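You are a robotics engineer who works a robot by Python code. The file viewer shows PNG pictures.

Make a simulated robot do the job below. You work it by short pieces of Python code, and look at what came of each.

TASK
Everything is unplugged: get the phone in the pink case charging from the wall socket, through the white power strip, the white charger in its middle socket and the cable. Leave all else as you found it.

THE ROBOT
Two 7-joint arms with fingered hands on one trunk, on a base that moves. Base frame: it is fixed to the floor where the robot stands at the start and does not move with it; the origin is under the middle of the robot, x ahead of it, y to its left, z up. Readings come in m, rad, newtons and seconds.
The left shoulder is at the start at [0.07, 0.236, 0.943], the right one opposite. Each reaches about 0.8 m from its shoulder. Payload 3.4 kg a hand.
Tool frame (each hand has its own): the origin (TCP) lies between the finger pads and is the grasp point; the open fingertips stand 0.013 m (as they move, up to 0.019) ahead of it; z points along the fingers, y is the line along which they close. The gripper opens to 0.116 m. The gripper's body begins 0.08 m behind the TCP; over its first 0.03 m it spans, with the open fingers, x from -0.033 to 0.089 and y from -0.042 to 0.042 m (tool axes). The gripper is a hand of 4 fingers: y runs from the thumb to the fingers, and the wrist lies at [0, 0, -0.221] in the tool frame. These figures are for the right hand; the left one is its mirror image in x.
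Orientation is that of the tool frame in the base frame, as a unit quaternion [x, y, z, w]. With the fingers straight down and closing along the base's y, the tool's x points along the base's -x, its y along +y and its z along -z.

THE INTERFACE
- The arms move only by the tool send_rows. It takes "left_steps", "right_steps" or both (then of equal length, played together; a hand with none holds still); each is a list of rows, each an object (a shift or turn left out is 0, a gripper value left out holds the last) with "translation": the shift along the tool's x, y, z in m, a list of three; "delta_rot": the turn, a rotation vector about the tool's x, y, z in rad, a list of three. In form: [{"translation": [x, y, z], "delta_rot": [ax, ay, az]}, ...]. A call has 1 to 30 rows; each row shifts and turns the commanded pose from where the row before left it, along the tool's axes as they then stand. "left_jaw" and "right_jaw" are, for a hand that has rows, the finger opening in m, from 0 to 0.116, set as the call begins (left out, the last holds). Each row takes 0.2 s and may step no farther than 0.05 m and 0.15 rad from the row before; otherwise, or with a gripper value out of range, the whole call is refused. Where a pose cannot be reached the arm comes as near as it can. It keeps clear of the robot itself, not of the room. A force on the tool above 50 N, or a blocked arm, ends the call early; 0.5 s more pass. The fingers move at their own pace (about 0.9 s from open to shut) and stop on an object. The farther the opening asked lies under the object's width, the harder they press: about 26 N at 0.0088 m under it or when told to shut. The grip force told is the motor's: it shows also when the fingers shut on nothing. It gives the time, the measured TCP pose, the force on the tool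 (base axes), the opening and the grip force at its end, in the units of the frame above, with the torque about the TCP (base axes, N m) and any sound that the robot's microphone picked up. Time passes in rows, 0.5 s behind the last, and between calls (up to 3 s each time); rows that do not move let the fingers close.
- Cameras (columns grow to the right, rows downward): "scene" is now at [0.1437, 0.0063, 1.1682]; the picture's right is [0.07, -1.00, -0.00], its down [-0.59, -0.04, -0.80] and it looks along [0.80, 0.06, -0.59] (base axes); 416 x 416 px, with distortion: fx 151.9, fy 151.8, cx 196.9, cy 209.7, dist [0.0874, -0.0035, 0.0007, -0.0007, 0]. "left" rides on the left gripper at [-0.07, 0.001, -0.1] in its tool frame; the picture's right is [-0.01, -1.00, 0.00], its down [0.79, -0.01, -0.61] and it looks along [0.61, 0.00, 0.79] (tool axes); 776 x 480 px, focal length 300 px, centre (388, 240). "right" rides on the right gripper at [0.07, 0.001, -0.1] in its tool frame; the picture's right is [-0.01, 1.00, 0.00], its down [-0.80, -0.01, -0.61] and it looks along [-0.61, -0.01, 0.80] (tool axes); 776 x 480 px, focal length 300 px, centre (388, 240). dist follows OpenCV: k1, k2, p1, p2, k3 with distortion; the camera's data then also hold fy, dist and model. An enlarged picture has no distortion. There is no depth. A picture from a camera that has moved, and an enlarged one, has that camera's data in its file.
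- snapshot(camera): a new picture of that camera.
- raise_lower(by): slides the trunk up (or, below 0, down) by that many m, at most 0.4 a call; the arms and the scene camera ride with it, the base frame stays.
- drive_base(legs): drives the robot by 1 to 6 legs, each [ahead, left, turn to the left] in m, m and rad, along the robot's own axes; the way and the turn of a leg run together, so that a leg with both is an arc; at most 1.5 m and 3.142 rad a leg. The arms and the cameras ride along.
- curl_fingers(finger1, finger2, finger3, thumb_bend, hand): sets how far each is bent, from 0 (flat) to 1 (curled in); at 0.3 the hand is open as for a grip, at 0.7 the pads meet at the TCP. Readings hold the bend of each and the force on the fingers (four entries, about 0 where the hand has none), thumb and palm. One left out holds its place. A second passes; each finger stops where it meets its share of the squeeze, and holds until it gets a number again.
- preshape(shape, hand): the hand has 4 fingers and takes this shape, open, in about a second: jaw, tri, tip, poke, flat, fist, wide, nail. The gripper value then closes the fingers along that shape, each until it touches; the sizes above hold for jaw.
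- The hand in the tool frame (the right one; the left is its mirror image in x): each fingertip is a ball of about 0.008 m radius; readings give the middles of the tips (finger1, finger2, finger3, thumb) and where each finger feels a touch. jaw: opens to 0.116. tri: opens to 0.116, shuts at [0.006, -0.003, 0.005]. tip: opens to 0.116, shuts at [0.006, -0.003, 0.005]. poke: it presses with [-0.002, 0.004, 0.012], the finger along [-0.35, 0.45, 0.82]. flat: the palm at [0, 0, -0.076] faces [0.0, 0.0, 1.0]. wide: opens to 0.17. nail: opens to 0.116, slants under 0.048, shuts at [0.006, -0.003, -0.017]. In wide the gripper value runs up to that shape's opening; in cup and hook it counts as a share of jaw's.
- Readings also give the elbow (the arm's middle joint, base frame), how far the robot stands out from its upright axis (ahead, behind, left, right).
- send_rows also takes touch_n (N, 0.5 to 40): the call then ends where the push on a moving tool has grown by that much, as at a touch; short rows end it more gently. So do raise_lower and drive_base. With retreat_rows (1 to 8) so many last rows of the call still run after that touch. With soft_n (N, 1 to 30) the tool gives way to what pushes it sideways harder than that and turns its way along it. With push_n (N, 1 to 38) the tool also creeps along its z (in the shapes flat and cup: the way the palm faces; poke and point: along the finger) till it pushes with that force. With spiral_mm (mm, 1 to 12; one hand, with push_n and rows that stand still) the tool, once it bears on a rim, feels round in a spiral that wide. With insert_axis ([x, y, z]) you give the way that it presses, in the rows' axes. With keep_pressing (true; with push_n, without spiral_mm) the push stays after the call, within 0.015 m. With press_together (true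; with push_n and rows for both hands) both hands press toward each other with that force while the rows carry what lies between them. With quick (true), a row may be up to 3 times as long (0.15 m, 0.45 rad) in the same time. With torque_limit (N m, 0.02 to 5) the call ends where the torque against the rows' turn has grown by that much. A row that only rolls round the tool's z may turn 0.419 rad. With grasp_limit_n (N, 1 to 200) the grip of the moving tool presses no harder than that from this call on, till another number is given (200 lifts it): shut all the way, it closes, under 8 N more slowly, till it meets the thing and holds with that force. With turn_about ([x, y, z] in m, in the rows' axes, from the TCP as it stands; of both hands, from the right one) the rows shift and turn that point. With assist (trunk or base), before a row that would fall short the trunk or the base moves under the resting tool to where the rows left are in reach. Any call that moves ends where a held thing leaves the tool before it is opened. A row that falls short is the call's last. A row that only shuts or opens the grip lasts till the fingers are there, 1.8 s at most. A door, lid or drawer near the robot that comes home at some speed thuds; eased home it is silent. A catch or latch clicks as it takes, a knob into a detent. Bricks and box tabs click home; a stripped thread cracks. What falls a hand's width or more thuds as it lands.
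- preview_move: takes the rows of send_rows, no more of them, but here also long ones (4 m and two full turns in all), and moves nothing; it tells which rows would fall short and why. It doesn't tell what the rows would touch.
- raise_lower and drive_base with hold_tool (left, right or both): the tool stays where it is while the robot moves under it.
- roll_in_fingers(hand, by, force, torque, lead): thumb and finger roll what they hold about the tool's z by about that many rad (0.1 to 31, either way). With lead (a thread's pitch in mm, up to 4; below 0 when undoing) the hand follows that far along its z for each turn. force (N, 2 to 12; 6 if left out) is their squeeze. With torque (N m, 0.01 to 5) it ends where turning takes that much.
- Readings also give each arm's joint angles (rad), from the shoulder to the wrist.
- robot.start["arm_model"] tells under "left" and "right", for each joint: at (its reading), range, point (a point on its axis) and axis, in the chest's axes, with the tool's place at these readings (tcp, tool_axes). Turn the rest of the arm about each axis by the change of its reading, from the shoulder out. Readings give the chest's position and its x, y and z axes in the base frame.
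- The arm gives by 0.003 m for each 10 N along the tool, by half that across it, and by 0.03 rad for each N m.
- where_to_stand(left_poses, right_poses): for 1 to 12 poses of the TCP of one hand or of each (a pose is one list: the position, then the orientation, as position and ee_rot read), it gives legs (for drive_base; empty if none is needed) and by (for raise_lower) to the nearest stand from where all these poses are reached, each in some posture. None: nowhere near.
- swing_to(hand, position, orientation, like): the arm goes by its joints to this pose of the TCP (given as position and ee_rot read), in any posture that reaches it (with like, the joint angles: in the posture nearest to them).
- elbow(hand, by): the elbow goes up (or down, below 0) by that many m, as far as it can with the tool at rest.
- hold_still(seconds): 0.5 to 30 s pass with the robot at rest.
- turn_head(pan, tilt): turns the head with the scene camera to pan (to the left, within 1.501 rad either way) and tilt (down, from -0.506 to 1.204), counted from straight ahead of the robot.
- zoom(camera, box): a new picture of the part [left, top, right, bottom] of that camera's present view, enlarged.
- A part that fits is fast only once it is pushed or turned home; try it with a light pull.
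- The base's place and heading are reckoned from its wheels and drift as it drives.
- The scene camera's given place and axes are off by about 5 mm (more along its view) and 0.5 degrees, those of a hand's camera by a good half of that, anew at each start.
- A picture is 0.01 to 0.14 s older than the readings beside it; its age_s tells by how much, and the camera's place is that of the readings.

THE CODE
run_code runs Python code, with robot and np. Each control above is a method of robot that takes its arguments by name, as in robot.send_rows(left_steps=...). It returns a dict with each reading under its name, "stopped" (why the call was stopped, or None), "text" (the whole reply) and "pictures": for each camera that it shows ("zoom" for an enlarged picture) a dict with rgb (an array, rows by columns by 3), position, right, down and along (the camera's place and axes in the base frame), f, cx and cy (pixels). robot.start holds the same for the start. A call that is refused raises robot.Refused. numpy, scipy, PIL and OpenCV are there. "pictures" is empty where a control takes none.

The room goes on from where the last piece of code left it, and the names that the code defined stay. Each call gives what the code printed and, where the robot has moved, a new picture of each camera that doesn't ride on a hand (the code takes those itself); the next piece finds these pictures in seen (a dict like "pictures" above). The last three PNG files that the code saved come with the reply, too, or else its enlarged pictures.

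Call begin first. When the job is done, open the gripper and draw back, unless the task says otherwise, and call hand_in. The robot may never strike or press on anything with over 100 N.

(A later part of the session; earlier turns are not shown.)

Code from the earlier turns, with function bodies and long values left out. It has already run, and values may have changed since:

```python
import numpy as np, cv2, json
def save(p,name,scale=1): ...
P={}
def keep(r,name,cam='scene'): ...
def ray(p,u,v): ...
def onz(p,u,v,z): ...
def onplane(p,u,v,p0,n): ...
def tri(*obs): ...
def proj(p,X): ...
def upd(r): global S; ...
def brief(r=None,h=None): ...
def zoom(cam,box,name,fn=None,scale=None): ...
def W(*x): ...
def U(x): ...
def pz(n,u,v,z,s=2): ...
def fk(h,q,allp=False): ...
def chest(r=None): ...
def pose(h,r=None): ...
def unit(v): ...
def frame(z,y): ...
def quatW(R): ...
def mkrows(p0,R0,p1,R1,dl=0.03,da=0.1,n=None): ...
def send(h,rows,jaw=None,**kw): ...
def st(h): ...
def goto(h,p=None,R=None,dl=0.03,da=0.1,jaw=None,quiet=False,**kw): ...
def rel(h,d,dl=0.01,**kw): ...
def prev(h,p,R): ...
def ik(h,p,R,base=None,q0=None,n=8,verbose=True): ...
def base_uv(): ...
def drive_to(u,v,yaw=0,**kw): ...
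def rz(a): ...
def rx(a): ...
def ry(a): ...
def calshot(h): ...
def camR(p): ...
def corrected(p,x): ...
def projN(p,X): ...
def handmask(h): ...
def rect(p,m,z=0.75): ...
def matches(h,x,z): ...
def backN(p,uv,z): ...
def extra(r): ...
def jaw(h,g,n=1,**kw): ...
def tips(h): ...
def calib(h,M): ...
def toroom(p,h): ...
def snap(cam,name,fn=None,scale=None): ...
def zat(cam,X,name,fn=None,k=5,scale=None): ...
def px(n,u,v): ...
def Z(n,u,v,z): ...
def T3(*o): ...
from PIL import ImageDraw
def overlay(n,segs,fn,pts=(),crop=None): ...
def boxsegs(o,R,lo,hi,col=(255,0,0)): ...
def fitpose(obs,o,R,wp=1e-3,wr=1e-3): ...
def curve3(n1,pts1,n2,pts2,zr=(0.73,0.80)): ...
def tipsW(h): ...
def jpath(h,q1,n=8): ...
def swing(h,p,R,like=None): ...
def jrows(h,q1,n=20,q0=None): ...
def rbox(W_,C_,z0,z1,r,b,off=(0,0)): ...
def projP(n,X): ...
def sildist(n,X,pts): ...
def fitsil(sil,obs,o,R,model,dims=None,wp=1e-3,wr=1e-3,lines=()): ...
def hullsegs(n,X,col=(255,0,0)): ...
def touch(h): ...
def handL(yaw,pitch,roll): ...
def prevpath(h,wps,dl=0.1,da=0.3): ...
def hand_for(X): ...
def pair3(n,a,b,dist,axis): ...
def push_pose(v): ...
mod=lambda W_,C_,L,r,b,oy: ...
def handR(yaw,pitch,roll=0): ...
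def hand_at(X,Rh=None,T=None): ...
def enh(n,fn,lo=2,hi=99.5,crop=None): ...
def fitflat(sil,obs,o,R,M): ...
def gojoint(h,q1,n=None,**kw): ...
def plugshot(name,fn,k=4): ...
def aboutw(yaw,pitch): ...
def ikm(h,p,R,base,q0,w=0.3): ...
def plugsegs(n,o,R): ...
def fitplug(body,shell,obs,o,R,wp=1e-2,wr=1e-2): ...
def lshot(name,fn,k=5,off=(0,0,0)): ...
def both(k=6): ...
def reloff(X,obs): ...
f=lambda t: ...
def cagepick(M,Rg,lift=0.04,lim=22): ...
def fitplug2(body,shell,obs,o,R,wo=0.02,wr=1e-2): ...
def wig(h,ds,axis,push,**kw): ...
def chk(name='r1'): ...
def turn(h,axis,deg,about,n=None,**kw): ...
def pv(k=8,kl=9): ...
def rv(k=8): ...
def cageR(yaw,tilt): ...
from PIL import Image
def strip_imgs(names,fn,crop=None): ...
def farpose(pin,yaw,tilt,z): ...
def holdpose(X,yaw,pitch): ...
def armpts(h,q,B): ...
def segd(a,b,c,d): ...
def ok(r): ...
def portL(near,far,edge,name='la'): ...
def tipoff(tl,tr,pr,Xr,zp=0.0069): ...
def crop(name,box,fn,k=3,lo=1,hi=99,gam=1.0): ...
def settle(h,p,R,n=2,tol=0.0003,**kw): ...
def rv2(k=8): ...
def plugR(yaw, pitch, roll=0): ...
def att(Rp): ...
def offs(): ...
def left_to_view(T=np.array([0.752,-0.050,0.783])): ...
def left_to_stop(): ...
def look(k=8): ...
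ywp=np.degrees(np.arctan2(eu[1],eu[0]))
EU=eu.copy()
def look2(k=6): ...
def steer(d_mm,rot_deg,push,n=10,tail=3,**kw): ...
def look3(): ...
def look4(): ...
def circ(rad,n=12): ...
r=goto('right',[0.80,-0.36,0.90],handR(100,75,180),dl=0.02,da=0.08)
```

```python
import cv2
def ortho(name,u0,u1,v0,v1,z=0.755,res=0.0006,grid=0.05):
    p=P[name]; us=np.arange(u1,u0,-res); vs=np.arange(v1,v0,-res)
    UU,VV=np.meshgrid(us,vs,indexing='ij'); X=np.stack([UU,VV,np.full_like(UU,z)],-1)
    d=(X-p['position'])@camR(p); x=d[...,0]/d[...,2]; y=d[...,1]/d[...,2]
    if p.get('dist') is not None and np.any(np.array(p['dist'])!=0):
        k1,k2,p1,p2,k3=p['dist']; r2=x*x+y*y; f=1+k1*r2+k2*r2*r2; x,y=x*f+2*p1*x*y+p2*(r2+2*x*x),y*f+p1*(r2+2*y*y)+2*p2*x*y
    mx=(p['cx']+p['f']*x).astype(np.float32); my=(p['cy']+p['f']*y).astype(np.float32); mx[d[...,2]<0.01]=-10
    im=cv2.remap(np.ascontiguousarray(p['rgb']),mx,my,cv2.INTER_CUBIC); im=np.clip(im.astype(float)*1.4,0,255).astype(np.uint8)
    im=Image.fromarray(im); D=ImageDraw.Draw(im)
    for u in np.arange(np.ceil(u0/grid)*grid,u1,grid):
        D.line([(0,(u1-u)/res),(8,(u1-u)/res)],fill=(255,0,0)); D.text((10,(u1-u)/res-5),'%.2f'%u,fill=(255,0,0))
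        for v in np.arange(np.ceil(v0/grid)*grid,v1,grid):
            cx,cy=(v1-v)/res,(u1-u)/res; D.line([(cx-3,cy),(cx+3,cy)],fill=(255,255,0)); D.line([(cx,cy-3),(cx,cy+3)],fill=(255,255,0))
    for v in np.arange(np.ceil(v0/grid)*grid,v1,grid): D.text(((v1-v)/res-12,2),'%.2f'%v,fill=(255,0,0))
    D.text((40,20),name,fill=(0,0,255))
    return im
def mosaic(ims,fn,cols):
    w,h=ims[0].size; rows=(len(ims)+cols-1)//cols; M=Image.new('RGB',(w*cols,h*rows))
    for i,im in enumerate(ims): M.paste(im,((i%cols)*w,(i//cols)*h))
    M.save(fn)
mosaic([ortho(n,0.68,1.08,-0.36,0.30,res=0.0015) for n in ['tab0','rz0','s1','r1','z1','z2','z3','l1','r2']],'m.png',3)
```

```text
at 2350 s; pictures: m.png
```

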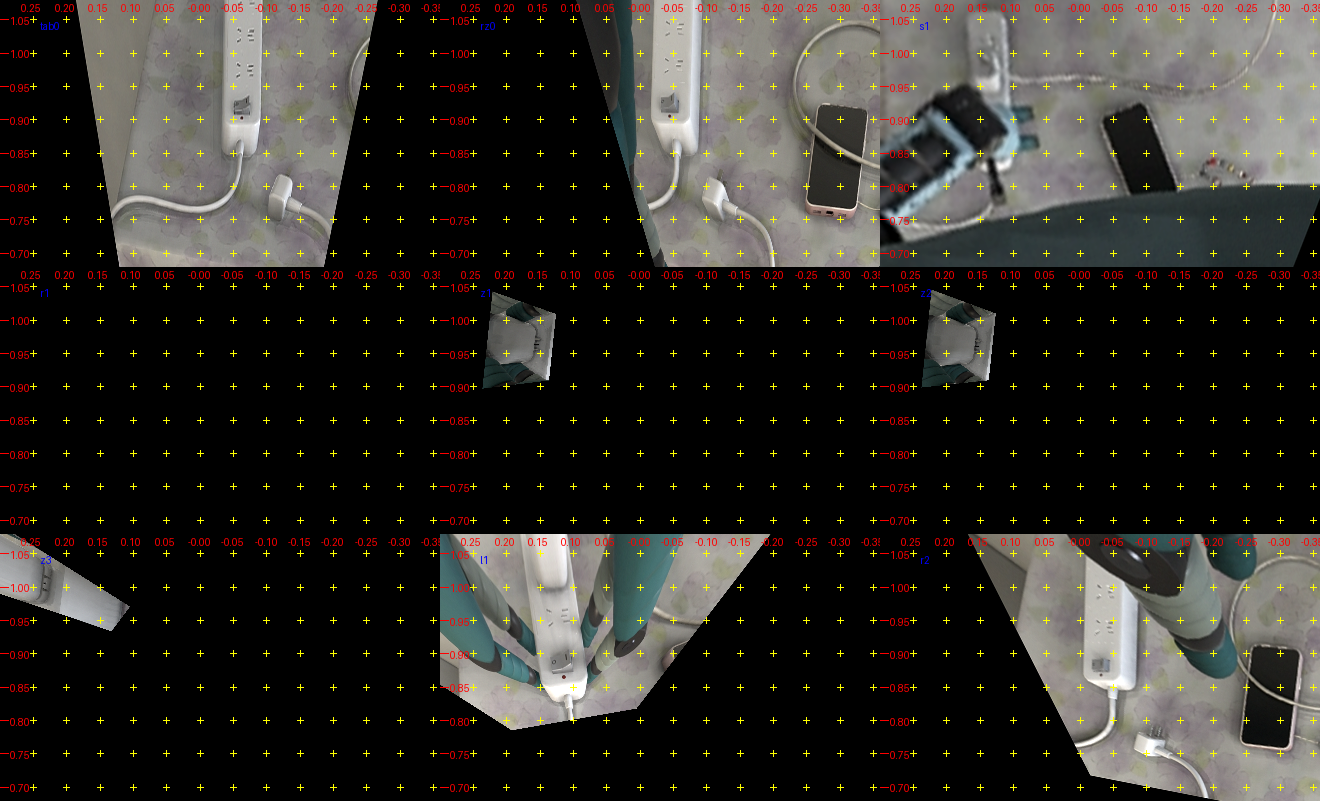

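```python
def conv(n):
    p=dict(P[n]); o=U(np.zeros(3))
    p['position']=U(np.array(p['position']))
    for k in ('right','down','along'): p[k]=U(np.array(p[k]))-o
    P[n+'R']=p
for n in ['tab0','rz0','r2','plugA','usb1A','s2','l2','sR']: conv(n)
mosaic([ortho(n,0.68,1.10,-0.36,0.30,res=0.0012) for n in ['tab0R','rz0R','r2R','r0']],'m.png',2)
```

```text
at 2350 s; pictures: m.png
```

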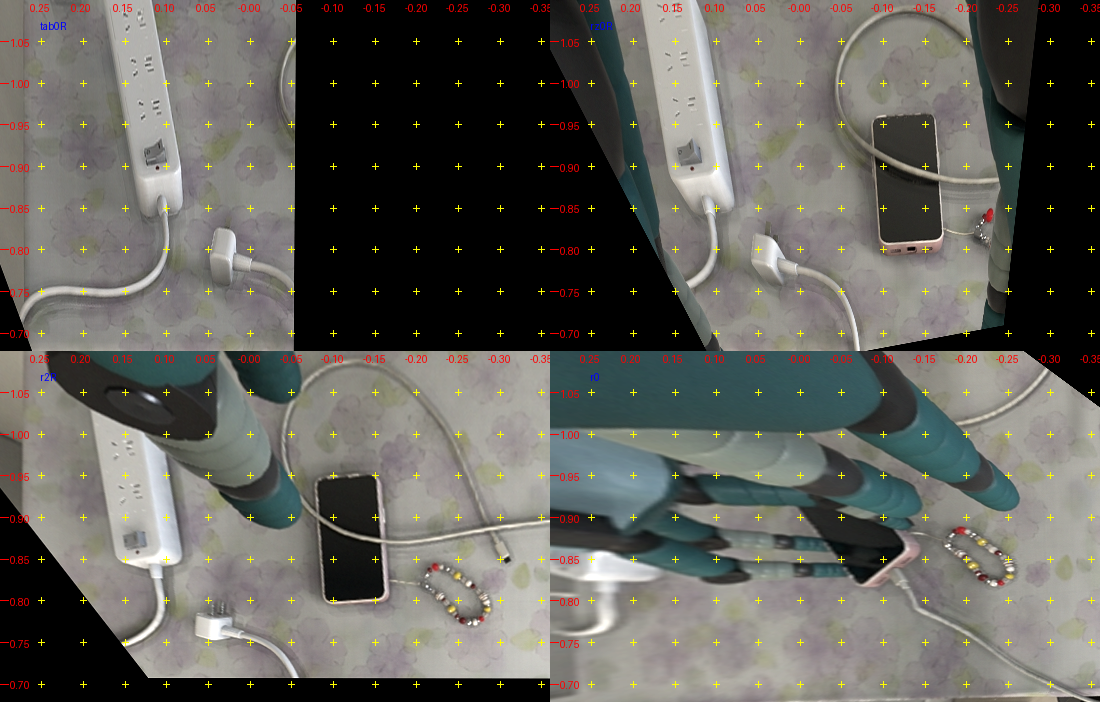

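```python
r=goto('right',[0.78,-0.50,0.98],handR(60,80,180),dl=0.03,da=0.1)
zat('scene',np.array([0.9,-0.3,0.76]),'sz','sz.png',k=1.5); snap('right','r0','r0.png')
mosaic([ortho(n,0.60,1.26,-0.90,0.32,res=0.0012,grid=0.1) for n in ['sz','r0']],'m.png',1)
```

```text
right p [ 0.7792 -0.4991  0.9815] z [ 0.088  0.151 -0.985] y [-0.866  0.5   -0.001] F [-0.1 -0.1 -0.1] T [0.01 0.   0.01] gap 0.1001 gf 0.0 ff [0.0, 0.0, 0.0, 0.0, 0.0, 0.0] j [1.0, 1.747, -1.346, 2.491, 1.41, -1.124, -1.895]
   err [-0.0008  0.0009  0.0015] [ 0.001 -0.001  0.   ]
at 2353 s; pictures: scene, sz.png, r0.png, m.png
```

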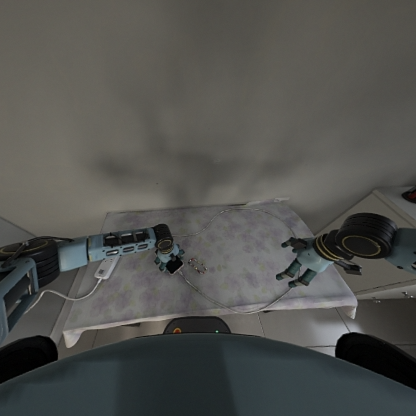

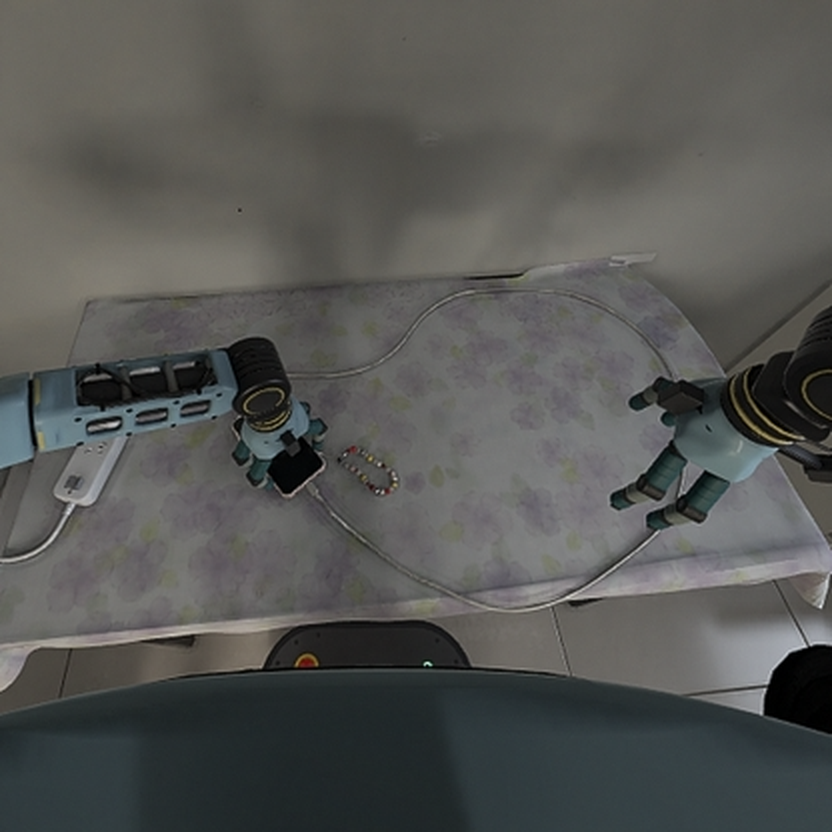

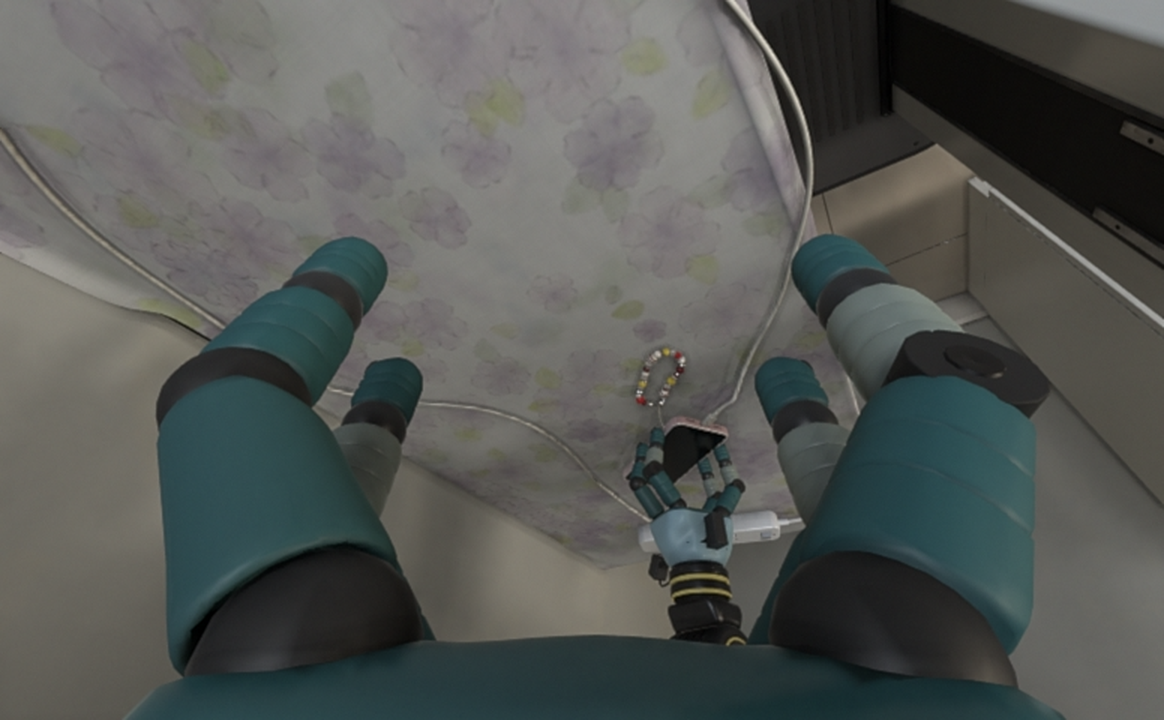

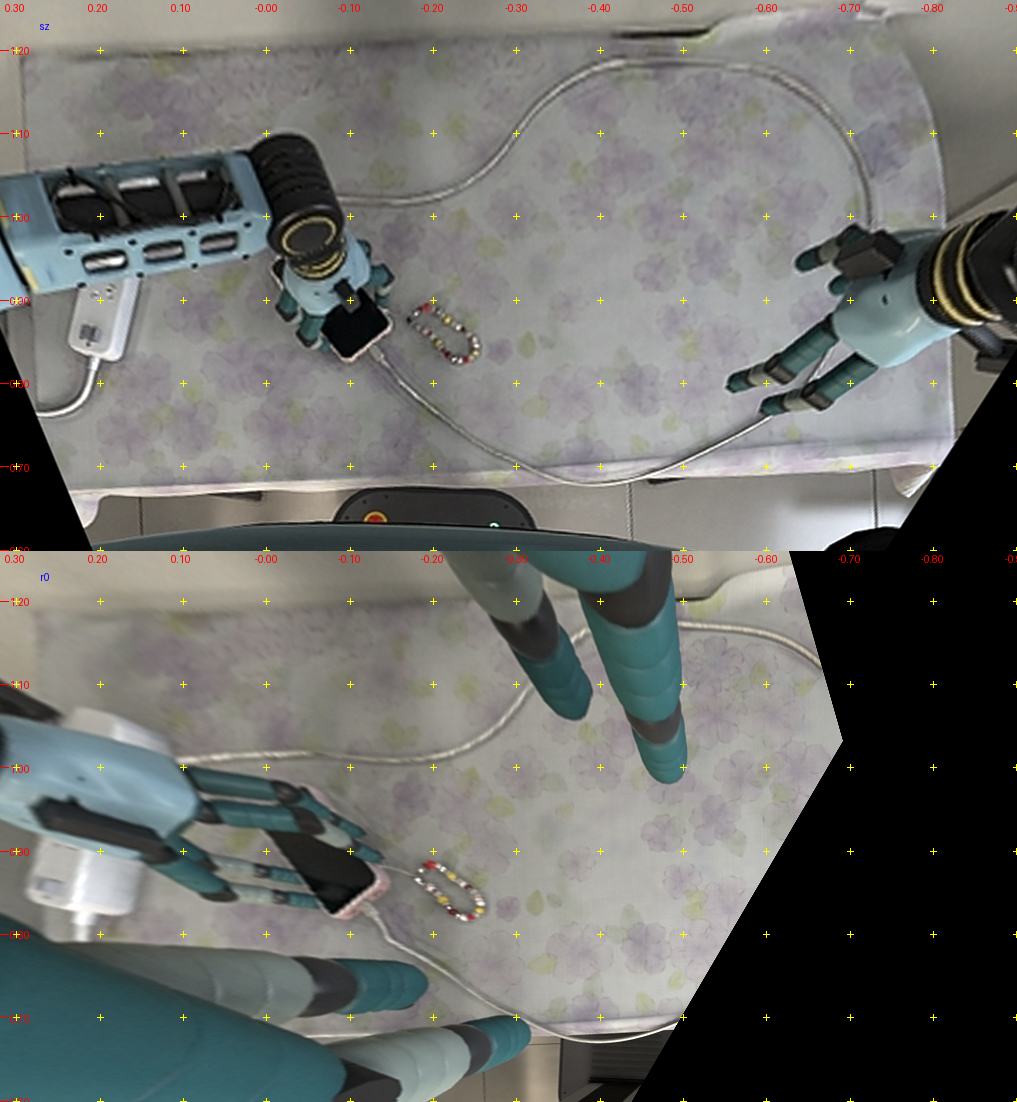

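```python
for px_ in [(660,527),(620,565),(590,585),(560,599),(500,609),(440,590),(400,570),(350,530)]:
    print(px_,Z('sz',*px_,0.753).round(3))
```

```text
(660, 527) [ 0.765 -0.61   0.753]
(620, 565) [ 0.722 -0.538  0.753]
(590, 585) [ 0.701 -0.491  0.753]
(560, 599) [ 0.688 -0.448  0.753]
(500, 609) [ 0.681 -0.37   0.753]
(440, 590) [ 0.704 -0.298  0.753]
(400, 570) [ 0.729 -0.249  0.753]
(350, 530) [ 0.78  -0.185  0.753]
at 2353 s; pictures: none, as the robot has not moved
```

```python
r=upd(robot.preshape(shape='nail',hand='right')); r=jaw('right',0.024,4,grasp_limit_n=10)
M=np.array([0.748,-0.583,0.753]); Rg=handR(121,90,180)
ik('right',np.array([M[0],M[1],0.743]),Rg); ik('right',np.array([M[0],M[1],0.743]),handR(-59,90,180)); 
prevpath('right',[([M[0],M[1],0.82],Rg),([M[0],M[1],0.743],Rg),([0.93,-0.48,0.745],handR(90,90,180))])
prevpath('right',[([M[0],M[1],0.82],handR(-59,90,180)),([M[0],M[1],0.743],handR(-59,90,180)),([0.93,-0.48,0.745],handR(-90,90,180))])
```

```text
margin 0.07 [ 0.69  1.34 -1.69  1.84  0.95 -0.73 -2.93] elbow [ 0.59 -0.7   1.2 ]
  margin 0.65 [ 0.24  1.33 -1.18  1.84 -2.21  0.81  0.13] elbow [ 0.57 -0.69  1.19]
  margin 0.05 [ 1.38 -0.22  2.51  1.84 -0.95 -0.73  0.56] elbow [ 0.81 -0.4   1.2 ]
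  margin 0.68 [ 0.12  1.31 -1.05  1.84  0.92 -0.83  0.1 ] elbow [ 0.56 -0.69  1.18]
  margin 0.10 [ 1.32 -0.3   2.43  1.84 -0.93 -0.81 -2.5 ] elbow [ 0.81 -0.38  1.19]
  margin 0.30 [-0.51  0.61  0.05  1.84 -2.57  1.32  2.67] elbow [ 0.46 -0.59  1.06]
  margin 0.04 [ 1.4  -0.2   2.53  1.84  2.19  0.72  0.55] elbow [ 0.81 -0.41  1.2 ]
  margin 0.07 [ 0.71  1.34 -1.71  1.84 -2.19  0.73 -2.93] elbow [ 0.59 -0.7   1.2 ]
8 every row is in reach
11 every row is in reach
at 2356 s; pictures: scene
```

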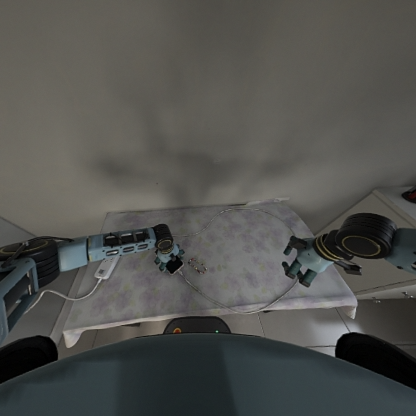

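```python
Rg=handR(-59,90,180)
r=goto('right',[0.77,-0.56,0.88],Rg,dl=0.025,da=0.1,quiet=True); print(ok(r))
r=goto('right',[M[0],M[1],0.785],Rg,dl=0.015,da=0.1); st('left')
snap('right','r0','r0.png')
```

```text
True
right p [ 0.7502 -0.5814  0.7874] z [-0.003 -0.001 -1.   ] y [ 0.858  0.514 -0.003] F [0.4 0.3 0.4] T [-0.01 -0.    0.02] gap 0.0234 gf 0.0 ff [0.0, 0.0, 0.0, 0.1, 0.0, 0.0] j [0.653, 1.459, -1.567, 2.0, 0.976, -0.826, 0.197]
   err [0.0022 0.0016 0.0024] [-0.001  0.003 -0.001]
left p [ 0.878  -0.0934  0.7725] z [-0.037 -0.021 -0.999] y [-0.615  0.788  0.006] F [ 0.6 -0.4 -1.4] T [-0.03  0.06  0.02] gap 0.0692 gf 13.3 ff [13.8, 12.5, 12.9, 0.1, 13.4, 0.0] j [0.895, 0.604, -1.625, 1.632, 0.995, -1.19, -2.859]
at 2364 s; pictures: scene, r0.png
```

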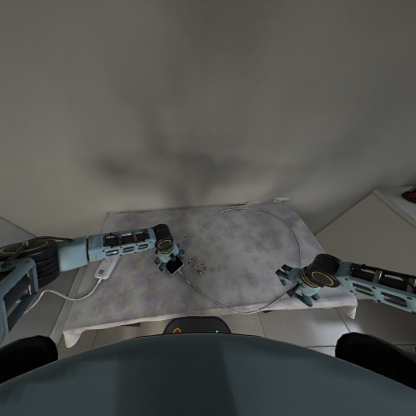

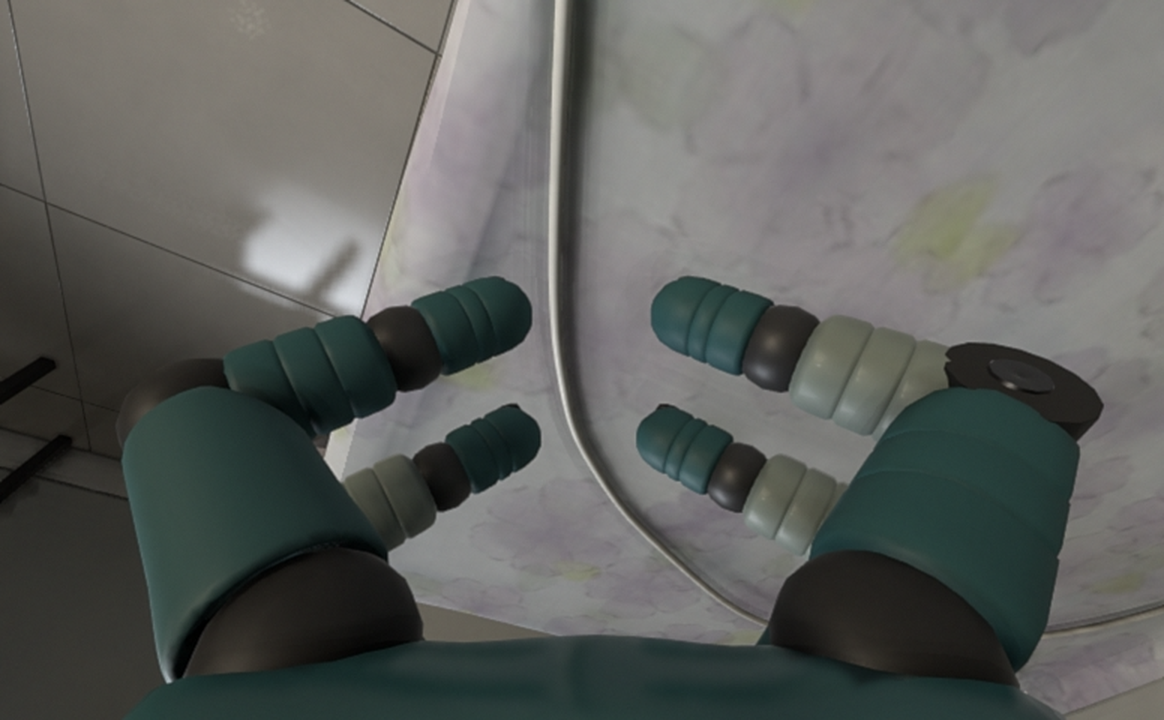

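```python
pts=[Z('r0',u,v,0.753) for u,v in [(556,200),(556,260),(558,330),(567,400),(582,450)]]; print(np.array(pts).round(4))
p,R=pose('right'); print([(R.T@(q-p)).round(4) for q in pts])
a,b=pts[1],pts[3]; M=(a+b)/2; d=b-a; yw=np.degrees(np.arctan2(d[1],d[0])); print(M,yw)
Rg=handR(yw,90,180)
r=goto('right',[M[0],M[1],0.752],Rg,dl=0.006,touch_n=3)
if ok(r): r=rel('right',(0,0,-0.013),dl=0.0015,touch_n=2.5)
snap('right','r0','r0.png')
```

```text
[[ 0.7283 -0.5636  0.753 ]
 [ 0.7371 -0.5797  0.753 ]
 [ 0.75   -0.6019  0.753 ]
 [ 0.7687 -0.6286  0.753 ]
 [ 0.7883 -0.6504  0.753 ]]
[array([ 0.0265, -0.0095,  0.0344]), array([ 0.0083, -0.0103,  0.0344]), array([-0.0175, -0.0106,  0.0344]), array([-0.0499, -0.0084,  0.0344]), array([-0.0787, -0.0027,  0.0344])]
[ 0.7529 -0.6041  0.753 ] -57.17230781284867
right p [ 0.7516 -0.6026  0.7506] z [ 0.001  0.002 -1.   ] y [0.841 0.541 0.002] F [-0.1 -0.1 -0.4] T [ 0.05 -0.03  0.  ] gap 0.0234 gf 0.1 ff [0.0, 0.1, 0.0, 0.1, 0.1, 0.0] j [0.616, 1.388, -1.585, 1.826, 1.018, -0.724, 0.077]
   err [-0.0013  0.0015 -0.0014] [ 0.002 -0.001 -0.001]
STOPPED: stopped in row 9 (right hand): the force on the tool changed by as much as was asked; the commanded pose now lies on the row's line, as far along as the tool got
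  >> stopped in row 9 (right hand): the force on the tool changed by as much as was asked; the commanded pose now lies on the row's line, as far along as the tool got
right p [ 0.7524 -0.6034  0.7423] z [ 0.003  0.003 -1.   ] y [0.839 0.543 0.004] F [-1.1 -0.1 -0.1] T [-0.01 -0.02  0.  ] gap 0.0234 gf 0.0 ff [0.0, 0.1, 0.1, 0.1, 0.0, 0.0] j [0.607, 1.363, -1.587, 1.796, 1.012, -0.712, 0.077]
at 2368 s; pictures: scene, r0.png
```

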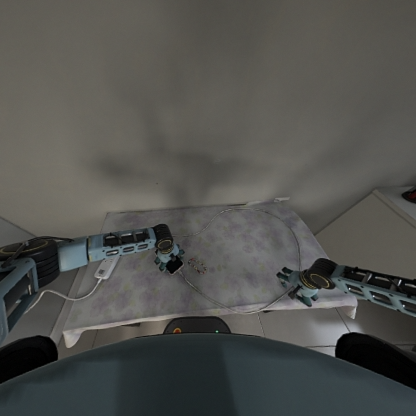

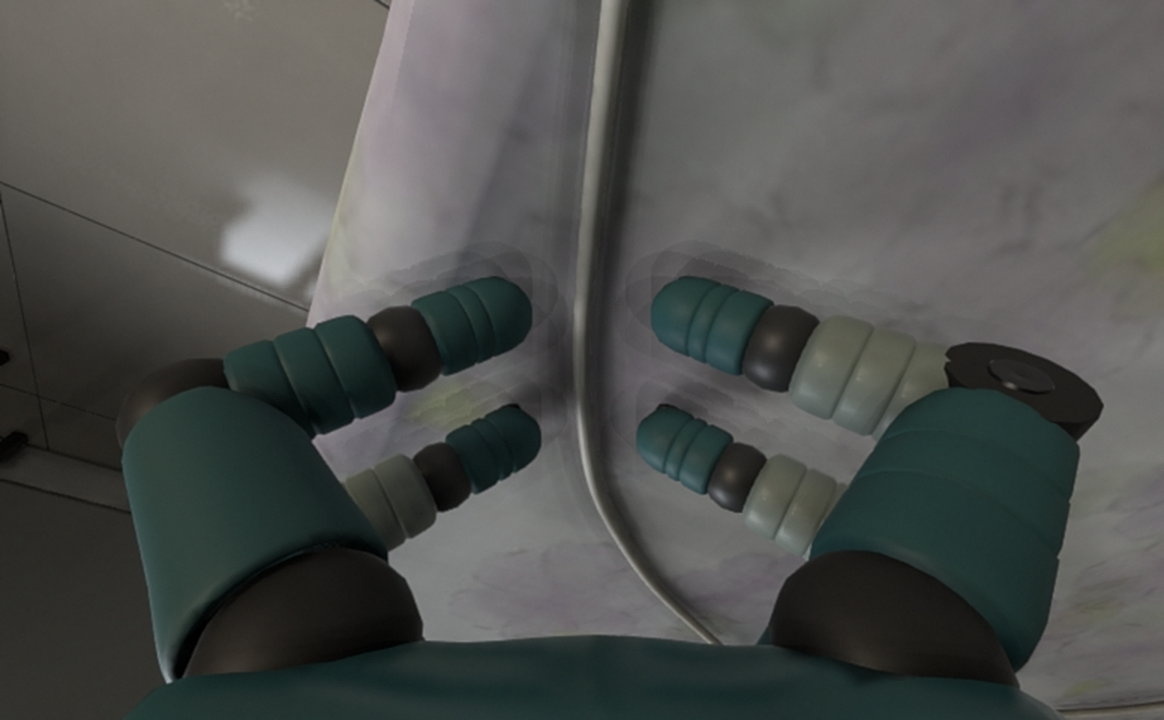

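```python
r=send('right',[{}]*3,push_n=3)
r=send('right',[{}]*8,0.0,grasp_limit_n=10,push_n=3)
jaw('right',0.0,3,grasp_limit_n=18)
r=rel('right',(0,0,0.006),dl=0.002)
r=goto('right',[0.85,-0.57,0.748],handR(-80,90,180),dl=0.007,da=0.04,touch_n=5); st('left')
def top(fn='m.png',k=1.5):
    zat('scene',np.array([0.9,-0.3,0.76]),'sz',None,k=k); ortho('sz',0.60,1.26,-0.90,0.32,res=0.0011,grid=0.1).save(fn)
top(); snap('right','r0','r0.png')
```

```text
right p [ 0.7518 -0.603   0.7488] z [ 0.003  0.001 -1.   ] y [0.841 0.541 0.003] F [-0.1  0.2  0.4] T [-0.01 -0.    0.04] gap 0.0 gf 18.2 ff [0.0, 0.1, 0.1, 0.0, 0.0, 0.0] j [0.609, 1.381, -1.581, 1.817, 1.016, -0.721, 0.077]
right p [ 0.852  -0.5696  0.7465] z [ 0.  0. -1.] y [0.985 0.171 0.   ] F [-0.3 -0.7  0.2] T [-0.02 -0.01  0.01] gap 0.0 gf 17.8 ff [0.1, 0.0, 0.0, 0.1, 0.0, 0.0] j [0.696, 1.114, -1.454, 1.578, 1.121, -0.916, 0.38]
   err [ 0.002   0.0004 -0.0015] [ 0.     0.    -0.002]
left p [ 0.8779 -0.0933  0.7725] z [-0.037 -0.021 -0.999] y [-0.615  0.788  0.006] F [-1.  -0.2 -1.3] T [-0.04  0.03 -0.01] gap 0.0692 gf 13.2 ff [13.8, 12.6, 13.1, 0.1, 13.5, 0.0] j [0.894, 0.606, -1.625, 1.634, 0.995, -1.19, -2.859]
at 2379 s; pictures: scene, m.png, r0.png
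```

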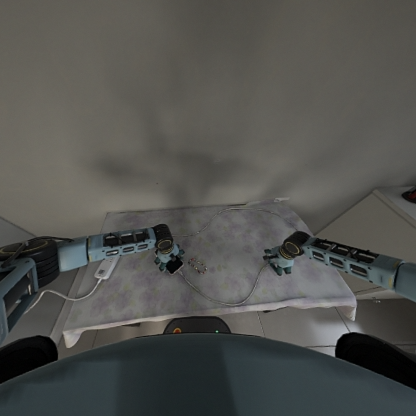

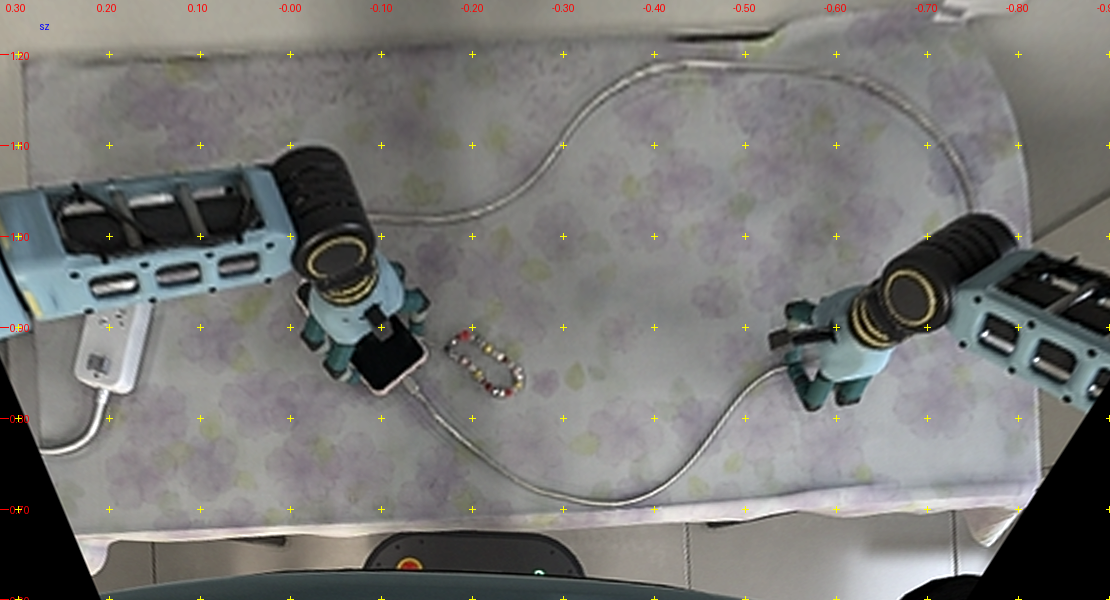

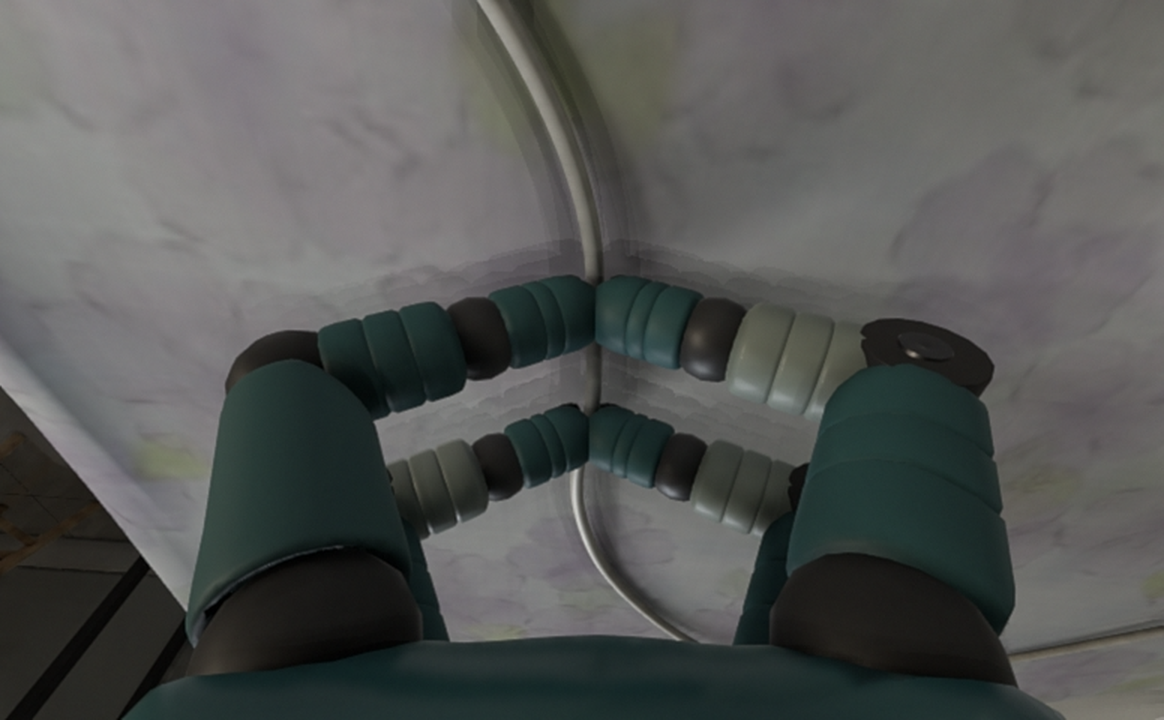

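```python
r=goto('right',[0.935,-0.555,0.748],handR(-88,90,180),dl=0.007,da=0.04,touch_n=5); st('left')
top(); snap('right','r0','r0.png')
```

```text
right p [ 0.9337 -0.5547  0.7474] z [ 0.004 -0.001 -1.   ] y [0.999 0.041 0.004] F [ 0.1  0.  -0.1] T [-0.02 -0.01  0.02] gap 0.0 gf 18.4 ff [0.0, 0.1, 0.1, 0.0, 0.1, 0.0] j [0.813, 0.867, -1.428, 1.253, 1.211, -1.004, 0.372]
   err [-0.0013  0.0003 -0.0006] [-0.001 -0.004  0.006]
left p [ 0.8781 -0.0931  0.7725] z [-0.037 -0.021 -0.999] y [-0.615  0.788  0.006] F [ 0.3 -0.1 -1.5] T [-0.03  0.03 -0.01] gap 0.0691 gf 12.5 ff [13.3, 13.1, 12.4, 0.0, 13.9, 0.0] j [0.894, 0.606, -1.625, 1.634, 0.993, -1.189, -2.857]
at 2383 s; pictures: scene, m.png, r0.png
```

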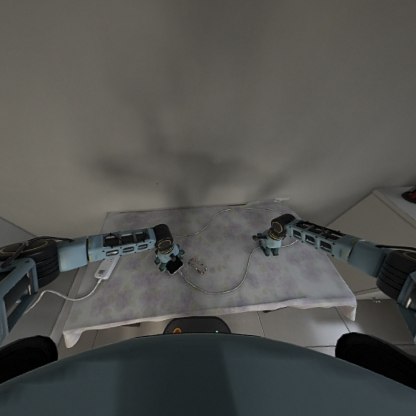

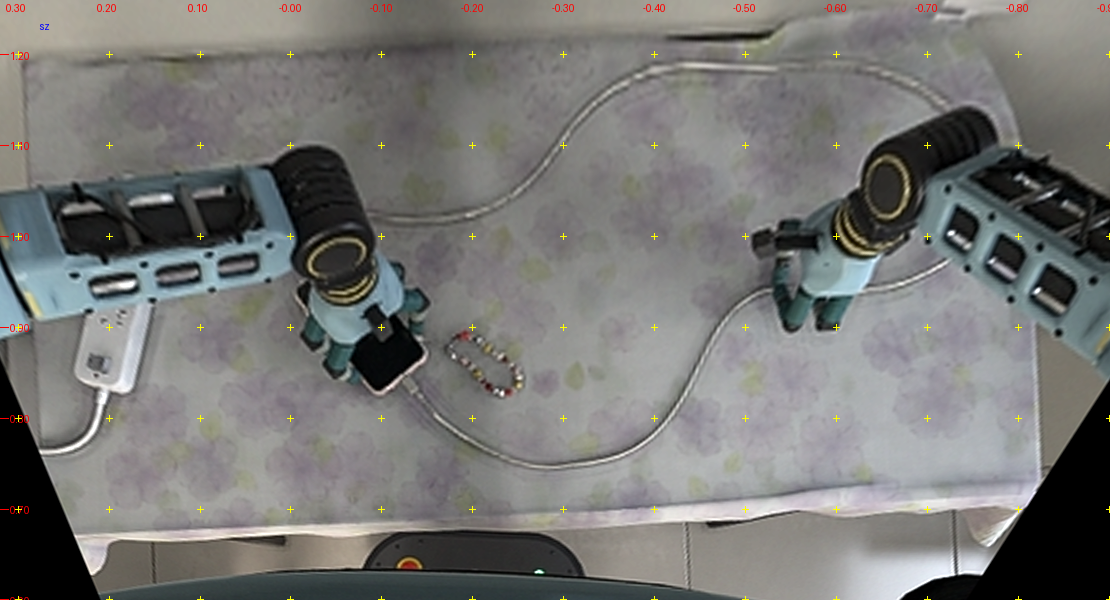

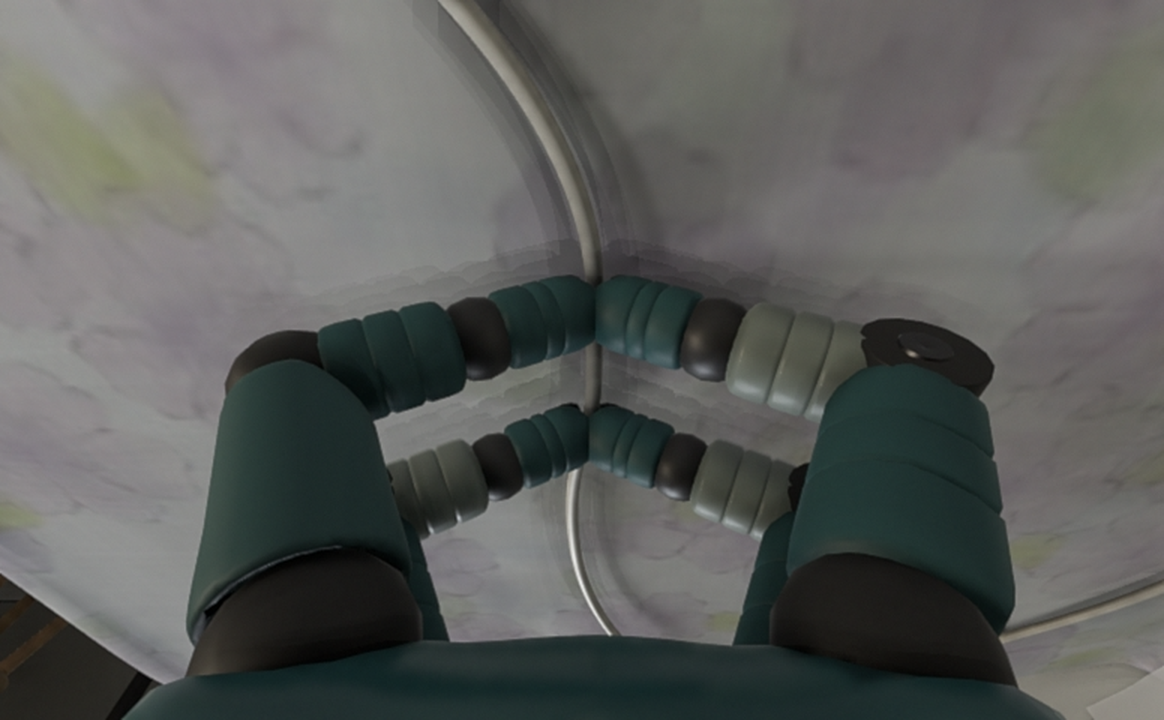

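```python
pl,Rl=pose('left'); dy=14-ywp
eu=np.array([np.cos(np.radians(14)),np.sin(np.radians(14)),0])
Tt=np.array([0.867,-0.106,pl[2]+0.002])-eu*0.022; Rt=rz(dy)@Rl
prevpath('left',[(Tt,Rt)])
r=goto('left',Tt,Rt,dl=0.003,da=0.025,touch_n=4); st('right')
top(); snap('left','l0','l0.png')
```

```text
2 every row is in reach
left p [ 0.8452 -0.1103  0.7745] z [-0.038 -0.002 -0.999] y [-0.241  0.97   0.007] F [-0.1  0.3 -1.7] T [-0.03  0.06  0.01] gap 0.0691 gf 13.0 ff [13.4, 12.9, 12.6, 0.0, 13.6, 0.0] j [1.201, 0.504, -2.051, 1.723, 1.121, -1.011, -3.004]
   err [-0.0005  0.001   0.    ] [ 0.002 -0.004 -0.003]
right p [ 0.9337 -0.555   0.7474] z [ 0.004 -0.001 -1.   ] y [0.999 0.041 0.004] F [ 0.3 -0.6 -0.3] T [-0.02  0.01  0.01] gap 0.0 gf 18.0 ff [0.0, 0.0, 0.0, 0.1, 0.1, 0.0] j [0.815, 0.873, -1.428, 1.26, 1.211, -1.005, 0.375]
at 2388 s; pictures: scene, m.png, l0.png
```

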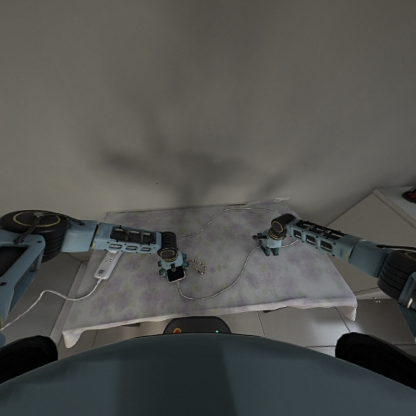

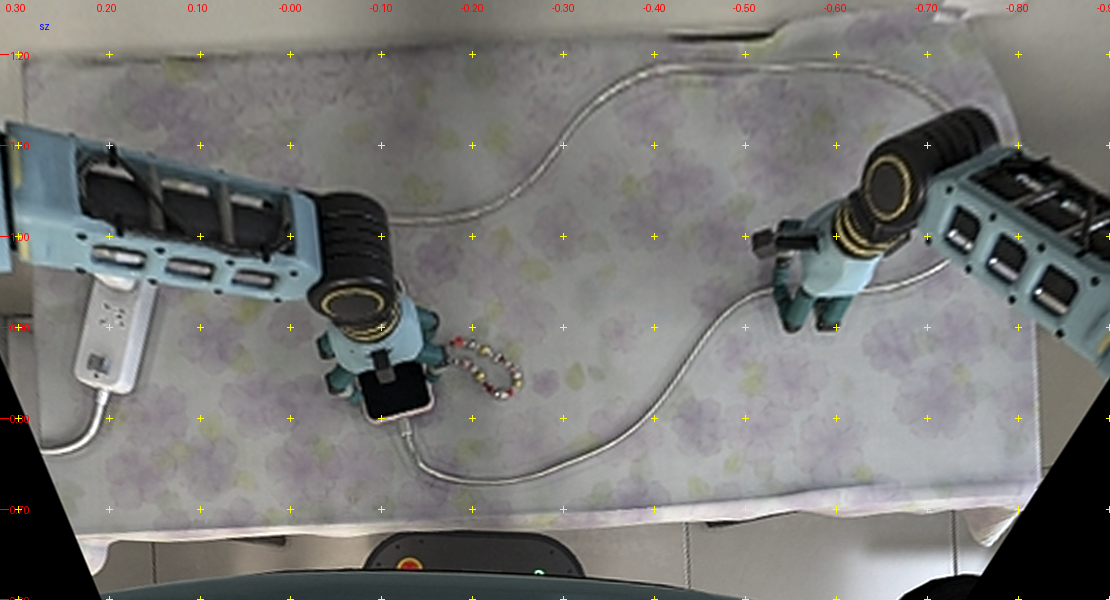

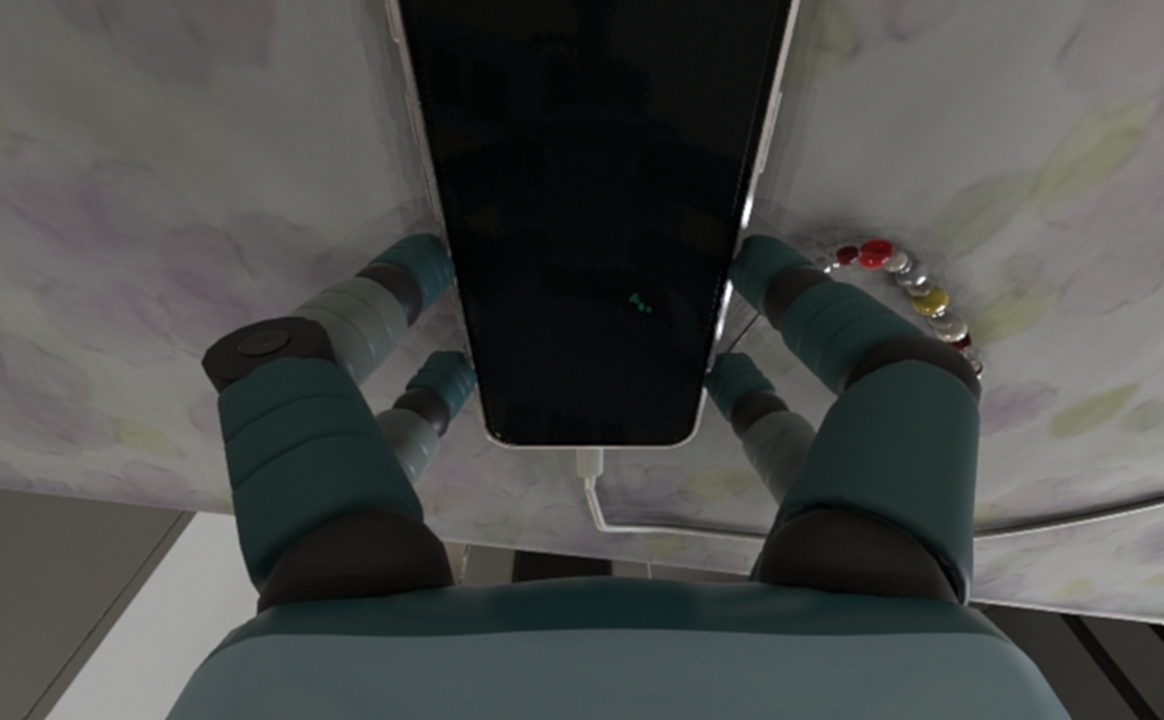

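```python
r=rel('left',[0,0,-0.006],dl=0.001,touch_n=3)
r=rel('left',[0,0,-0.006],dl=0.0004,touch_n=2.5)
r=upd(robot.hold_still(seconds=1.0)); st('left')
```

```text
left p [ 0.8448 -0.1098  0.7687] z [-0.038 -0.002 -0.999] y [-0.241  0.97   0.007] F [ 1.2  0.1 -2.4] T [-0.01  0.06  0.02] gap 0.0691 gf 12.9 ff [13.3, 12.9, 12.5, 0.0, 13.7, 0.1] j [1.189, 0.497, -2.054, 1.703, 1.115, -1.0, -3.009]
STOPPED: stopped in row 14 (left hand): the force on the tool changed by as much as was asked; the commanded pose now lies on the row's line, as far along as the tool got
  >> stopped in row 14 (left hand): the force on the tool changed by as much as was asked; the commanded pose now lies on the row's line, as far along as the tool got
left p [ 0.8451 -0.1108  0.7643] z [-0.037  0.    -0.999] y [-0.239  0.971  0.009] F [ 1.1  0.8 -0.8] T [-0.02  0.05  0.04] gap 0.0691 gf 13.1 ff [13.5, 13.0, 12.6, 0.1, 13.6, 0.0] j [1.192, 0.48, -2.075, 1.684, 1.119, -0.979, -3.004]
left p [ 0.8451 -0.1104  0.7643] z [-0.038 -0.002 -0.999] y [-0.238  0.971  0.007] F [-0.1 -0.1 -1.1] T [-0.04  0.06 -0.01] gap 0.0691 gf 12.7 ff [13.3, 12.9, 12.7, 0.1, 13.7, 0.1] j [1.192, 0.482, -2.075, 1.686, 1.119, -0.979, -3.005]
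at 2394 s; pictures: scene
```

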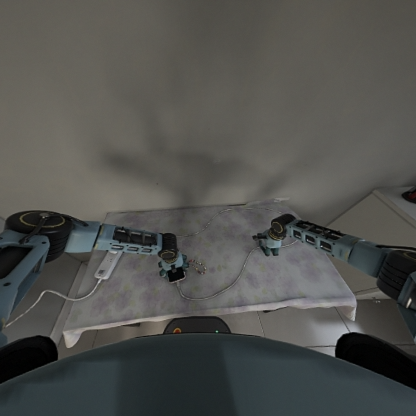

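```python
r=rel('right',[0,0,-0.007],dl=0.001,touch_n=2.5)
r=jaw('right',0.008,3); r=jaw('right',0.035,4); st('right'); snap('right','r0','r0.png')
r=rel('right',[0,0,0.02],dl=0.003,touch_n=2.5); snap('right','r1','r1.png'); top()
```

```text
STOPPED: stopped in row 7 (right hand): the force on the tool changed by as much as was asked; the commanded pose now lies on the row's line, as far along as the tool got
  >> stopped in row 7 (right hand): the force on the tool changed by as much as was asked; the commanded pose now lies on the row's line, as far along as the tool got
right p [ 0.9352 -0.5564  0.7435] z [ 0.006 -0.002 -1.   ] y [0.999 0.041 0.006] F [0.4 0.6 0.7] T [ 0.03 -0.   -0.01] gap 0.0 gf 18.2 ff [0.0, 0.1, 0.0, 0.0, 0.1, 0.1] j [0.806, 0.852, -1.426, 1.227, 1.213, -0.993, 0.361]
right p [ 0.9352 -0.5563  0.7437] z [ 0.004 -0.001 -1.   ] y [0.999 0.041 0.004] F [0.7 0.3 1.5] T [ 0.    0.04 -0.02] gap 0.0347 gf 0.0 ff [0.0, 0.0, 0.1, 0.1, 0.1, 0.0] j [0.808, 0.852, -1.426, 1.227, 1.213, -0.995, 0.363]
right p [ 0.9345 -0.5575  0.7618] z [ 0.006 -0.002 -1.   ] y [0.999 0.041 0.006] F [-0.2 -0.1  0.7] T [ 0.01  0.04 -0.02] gap 0.0343 gf 0.0 ff [0.0, 0.0, 0.1, 0.1, 0.0, 0.0] j [0.826, 0.902, -1.415, 1.311, 1.208, -1.035, 0.391]
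at 2401 s; pictures: scene, r0.png, r1.png, m.png
```

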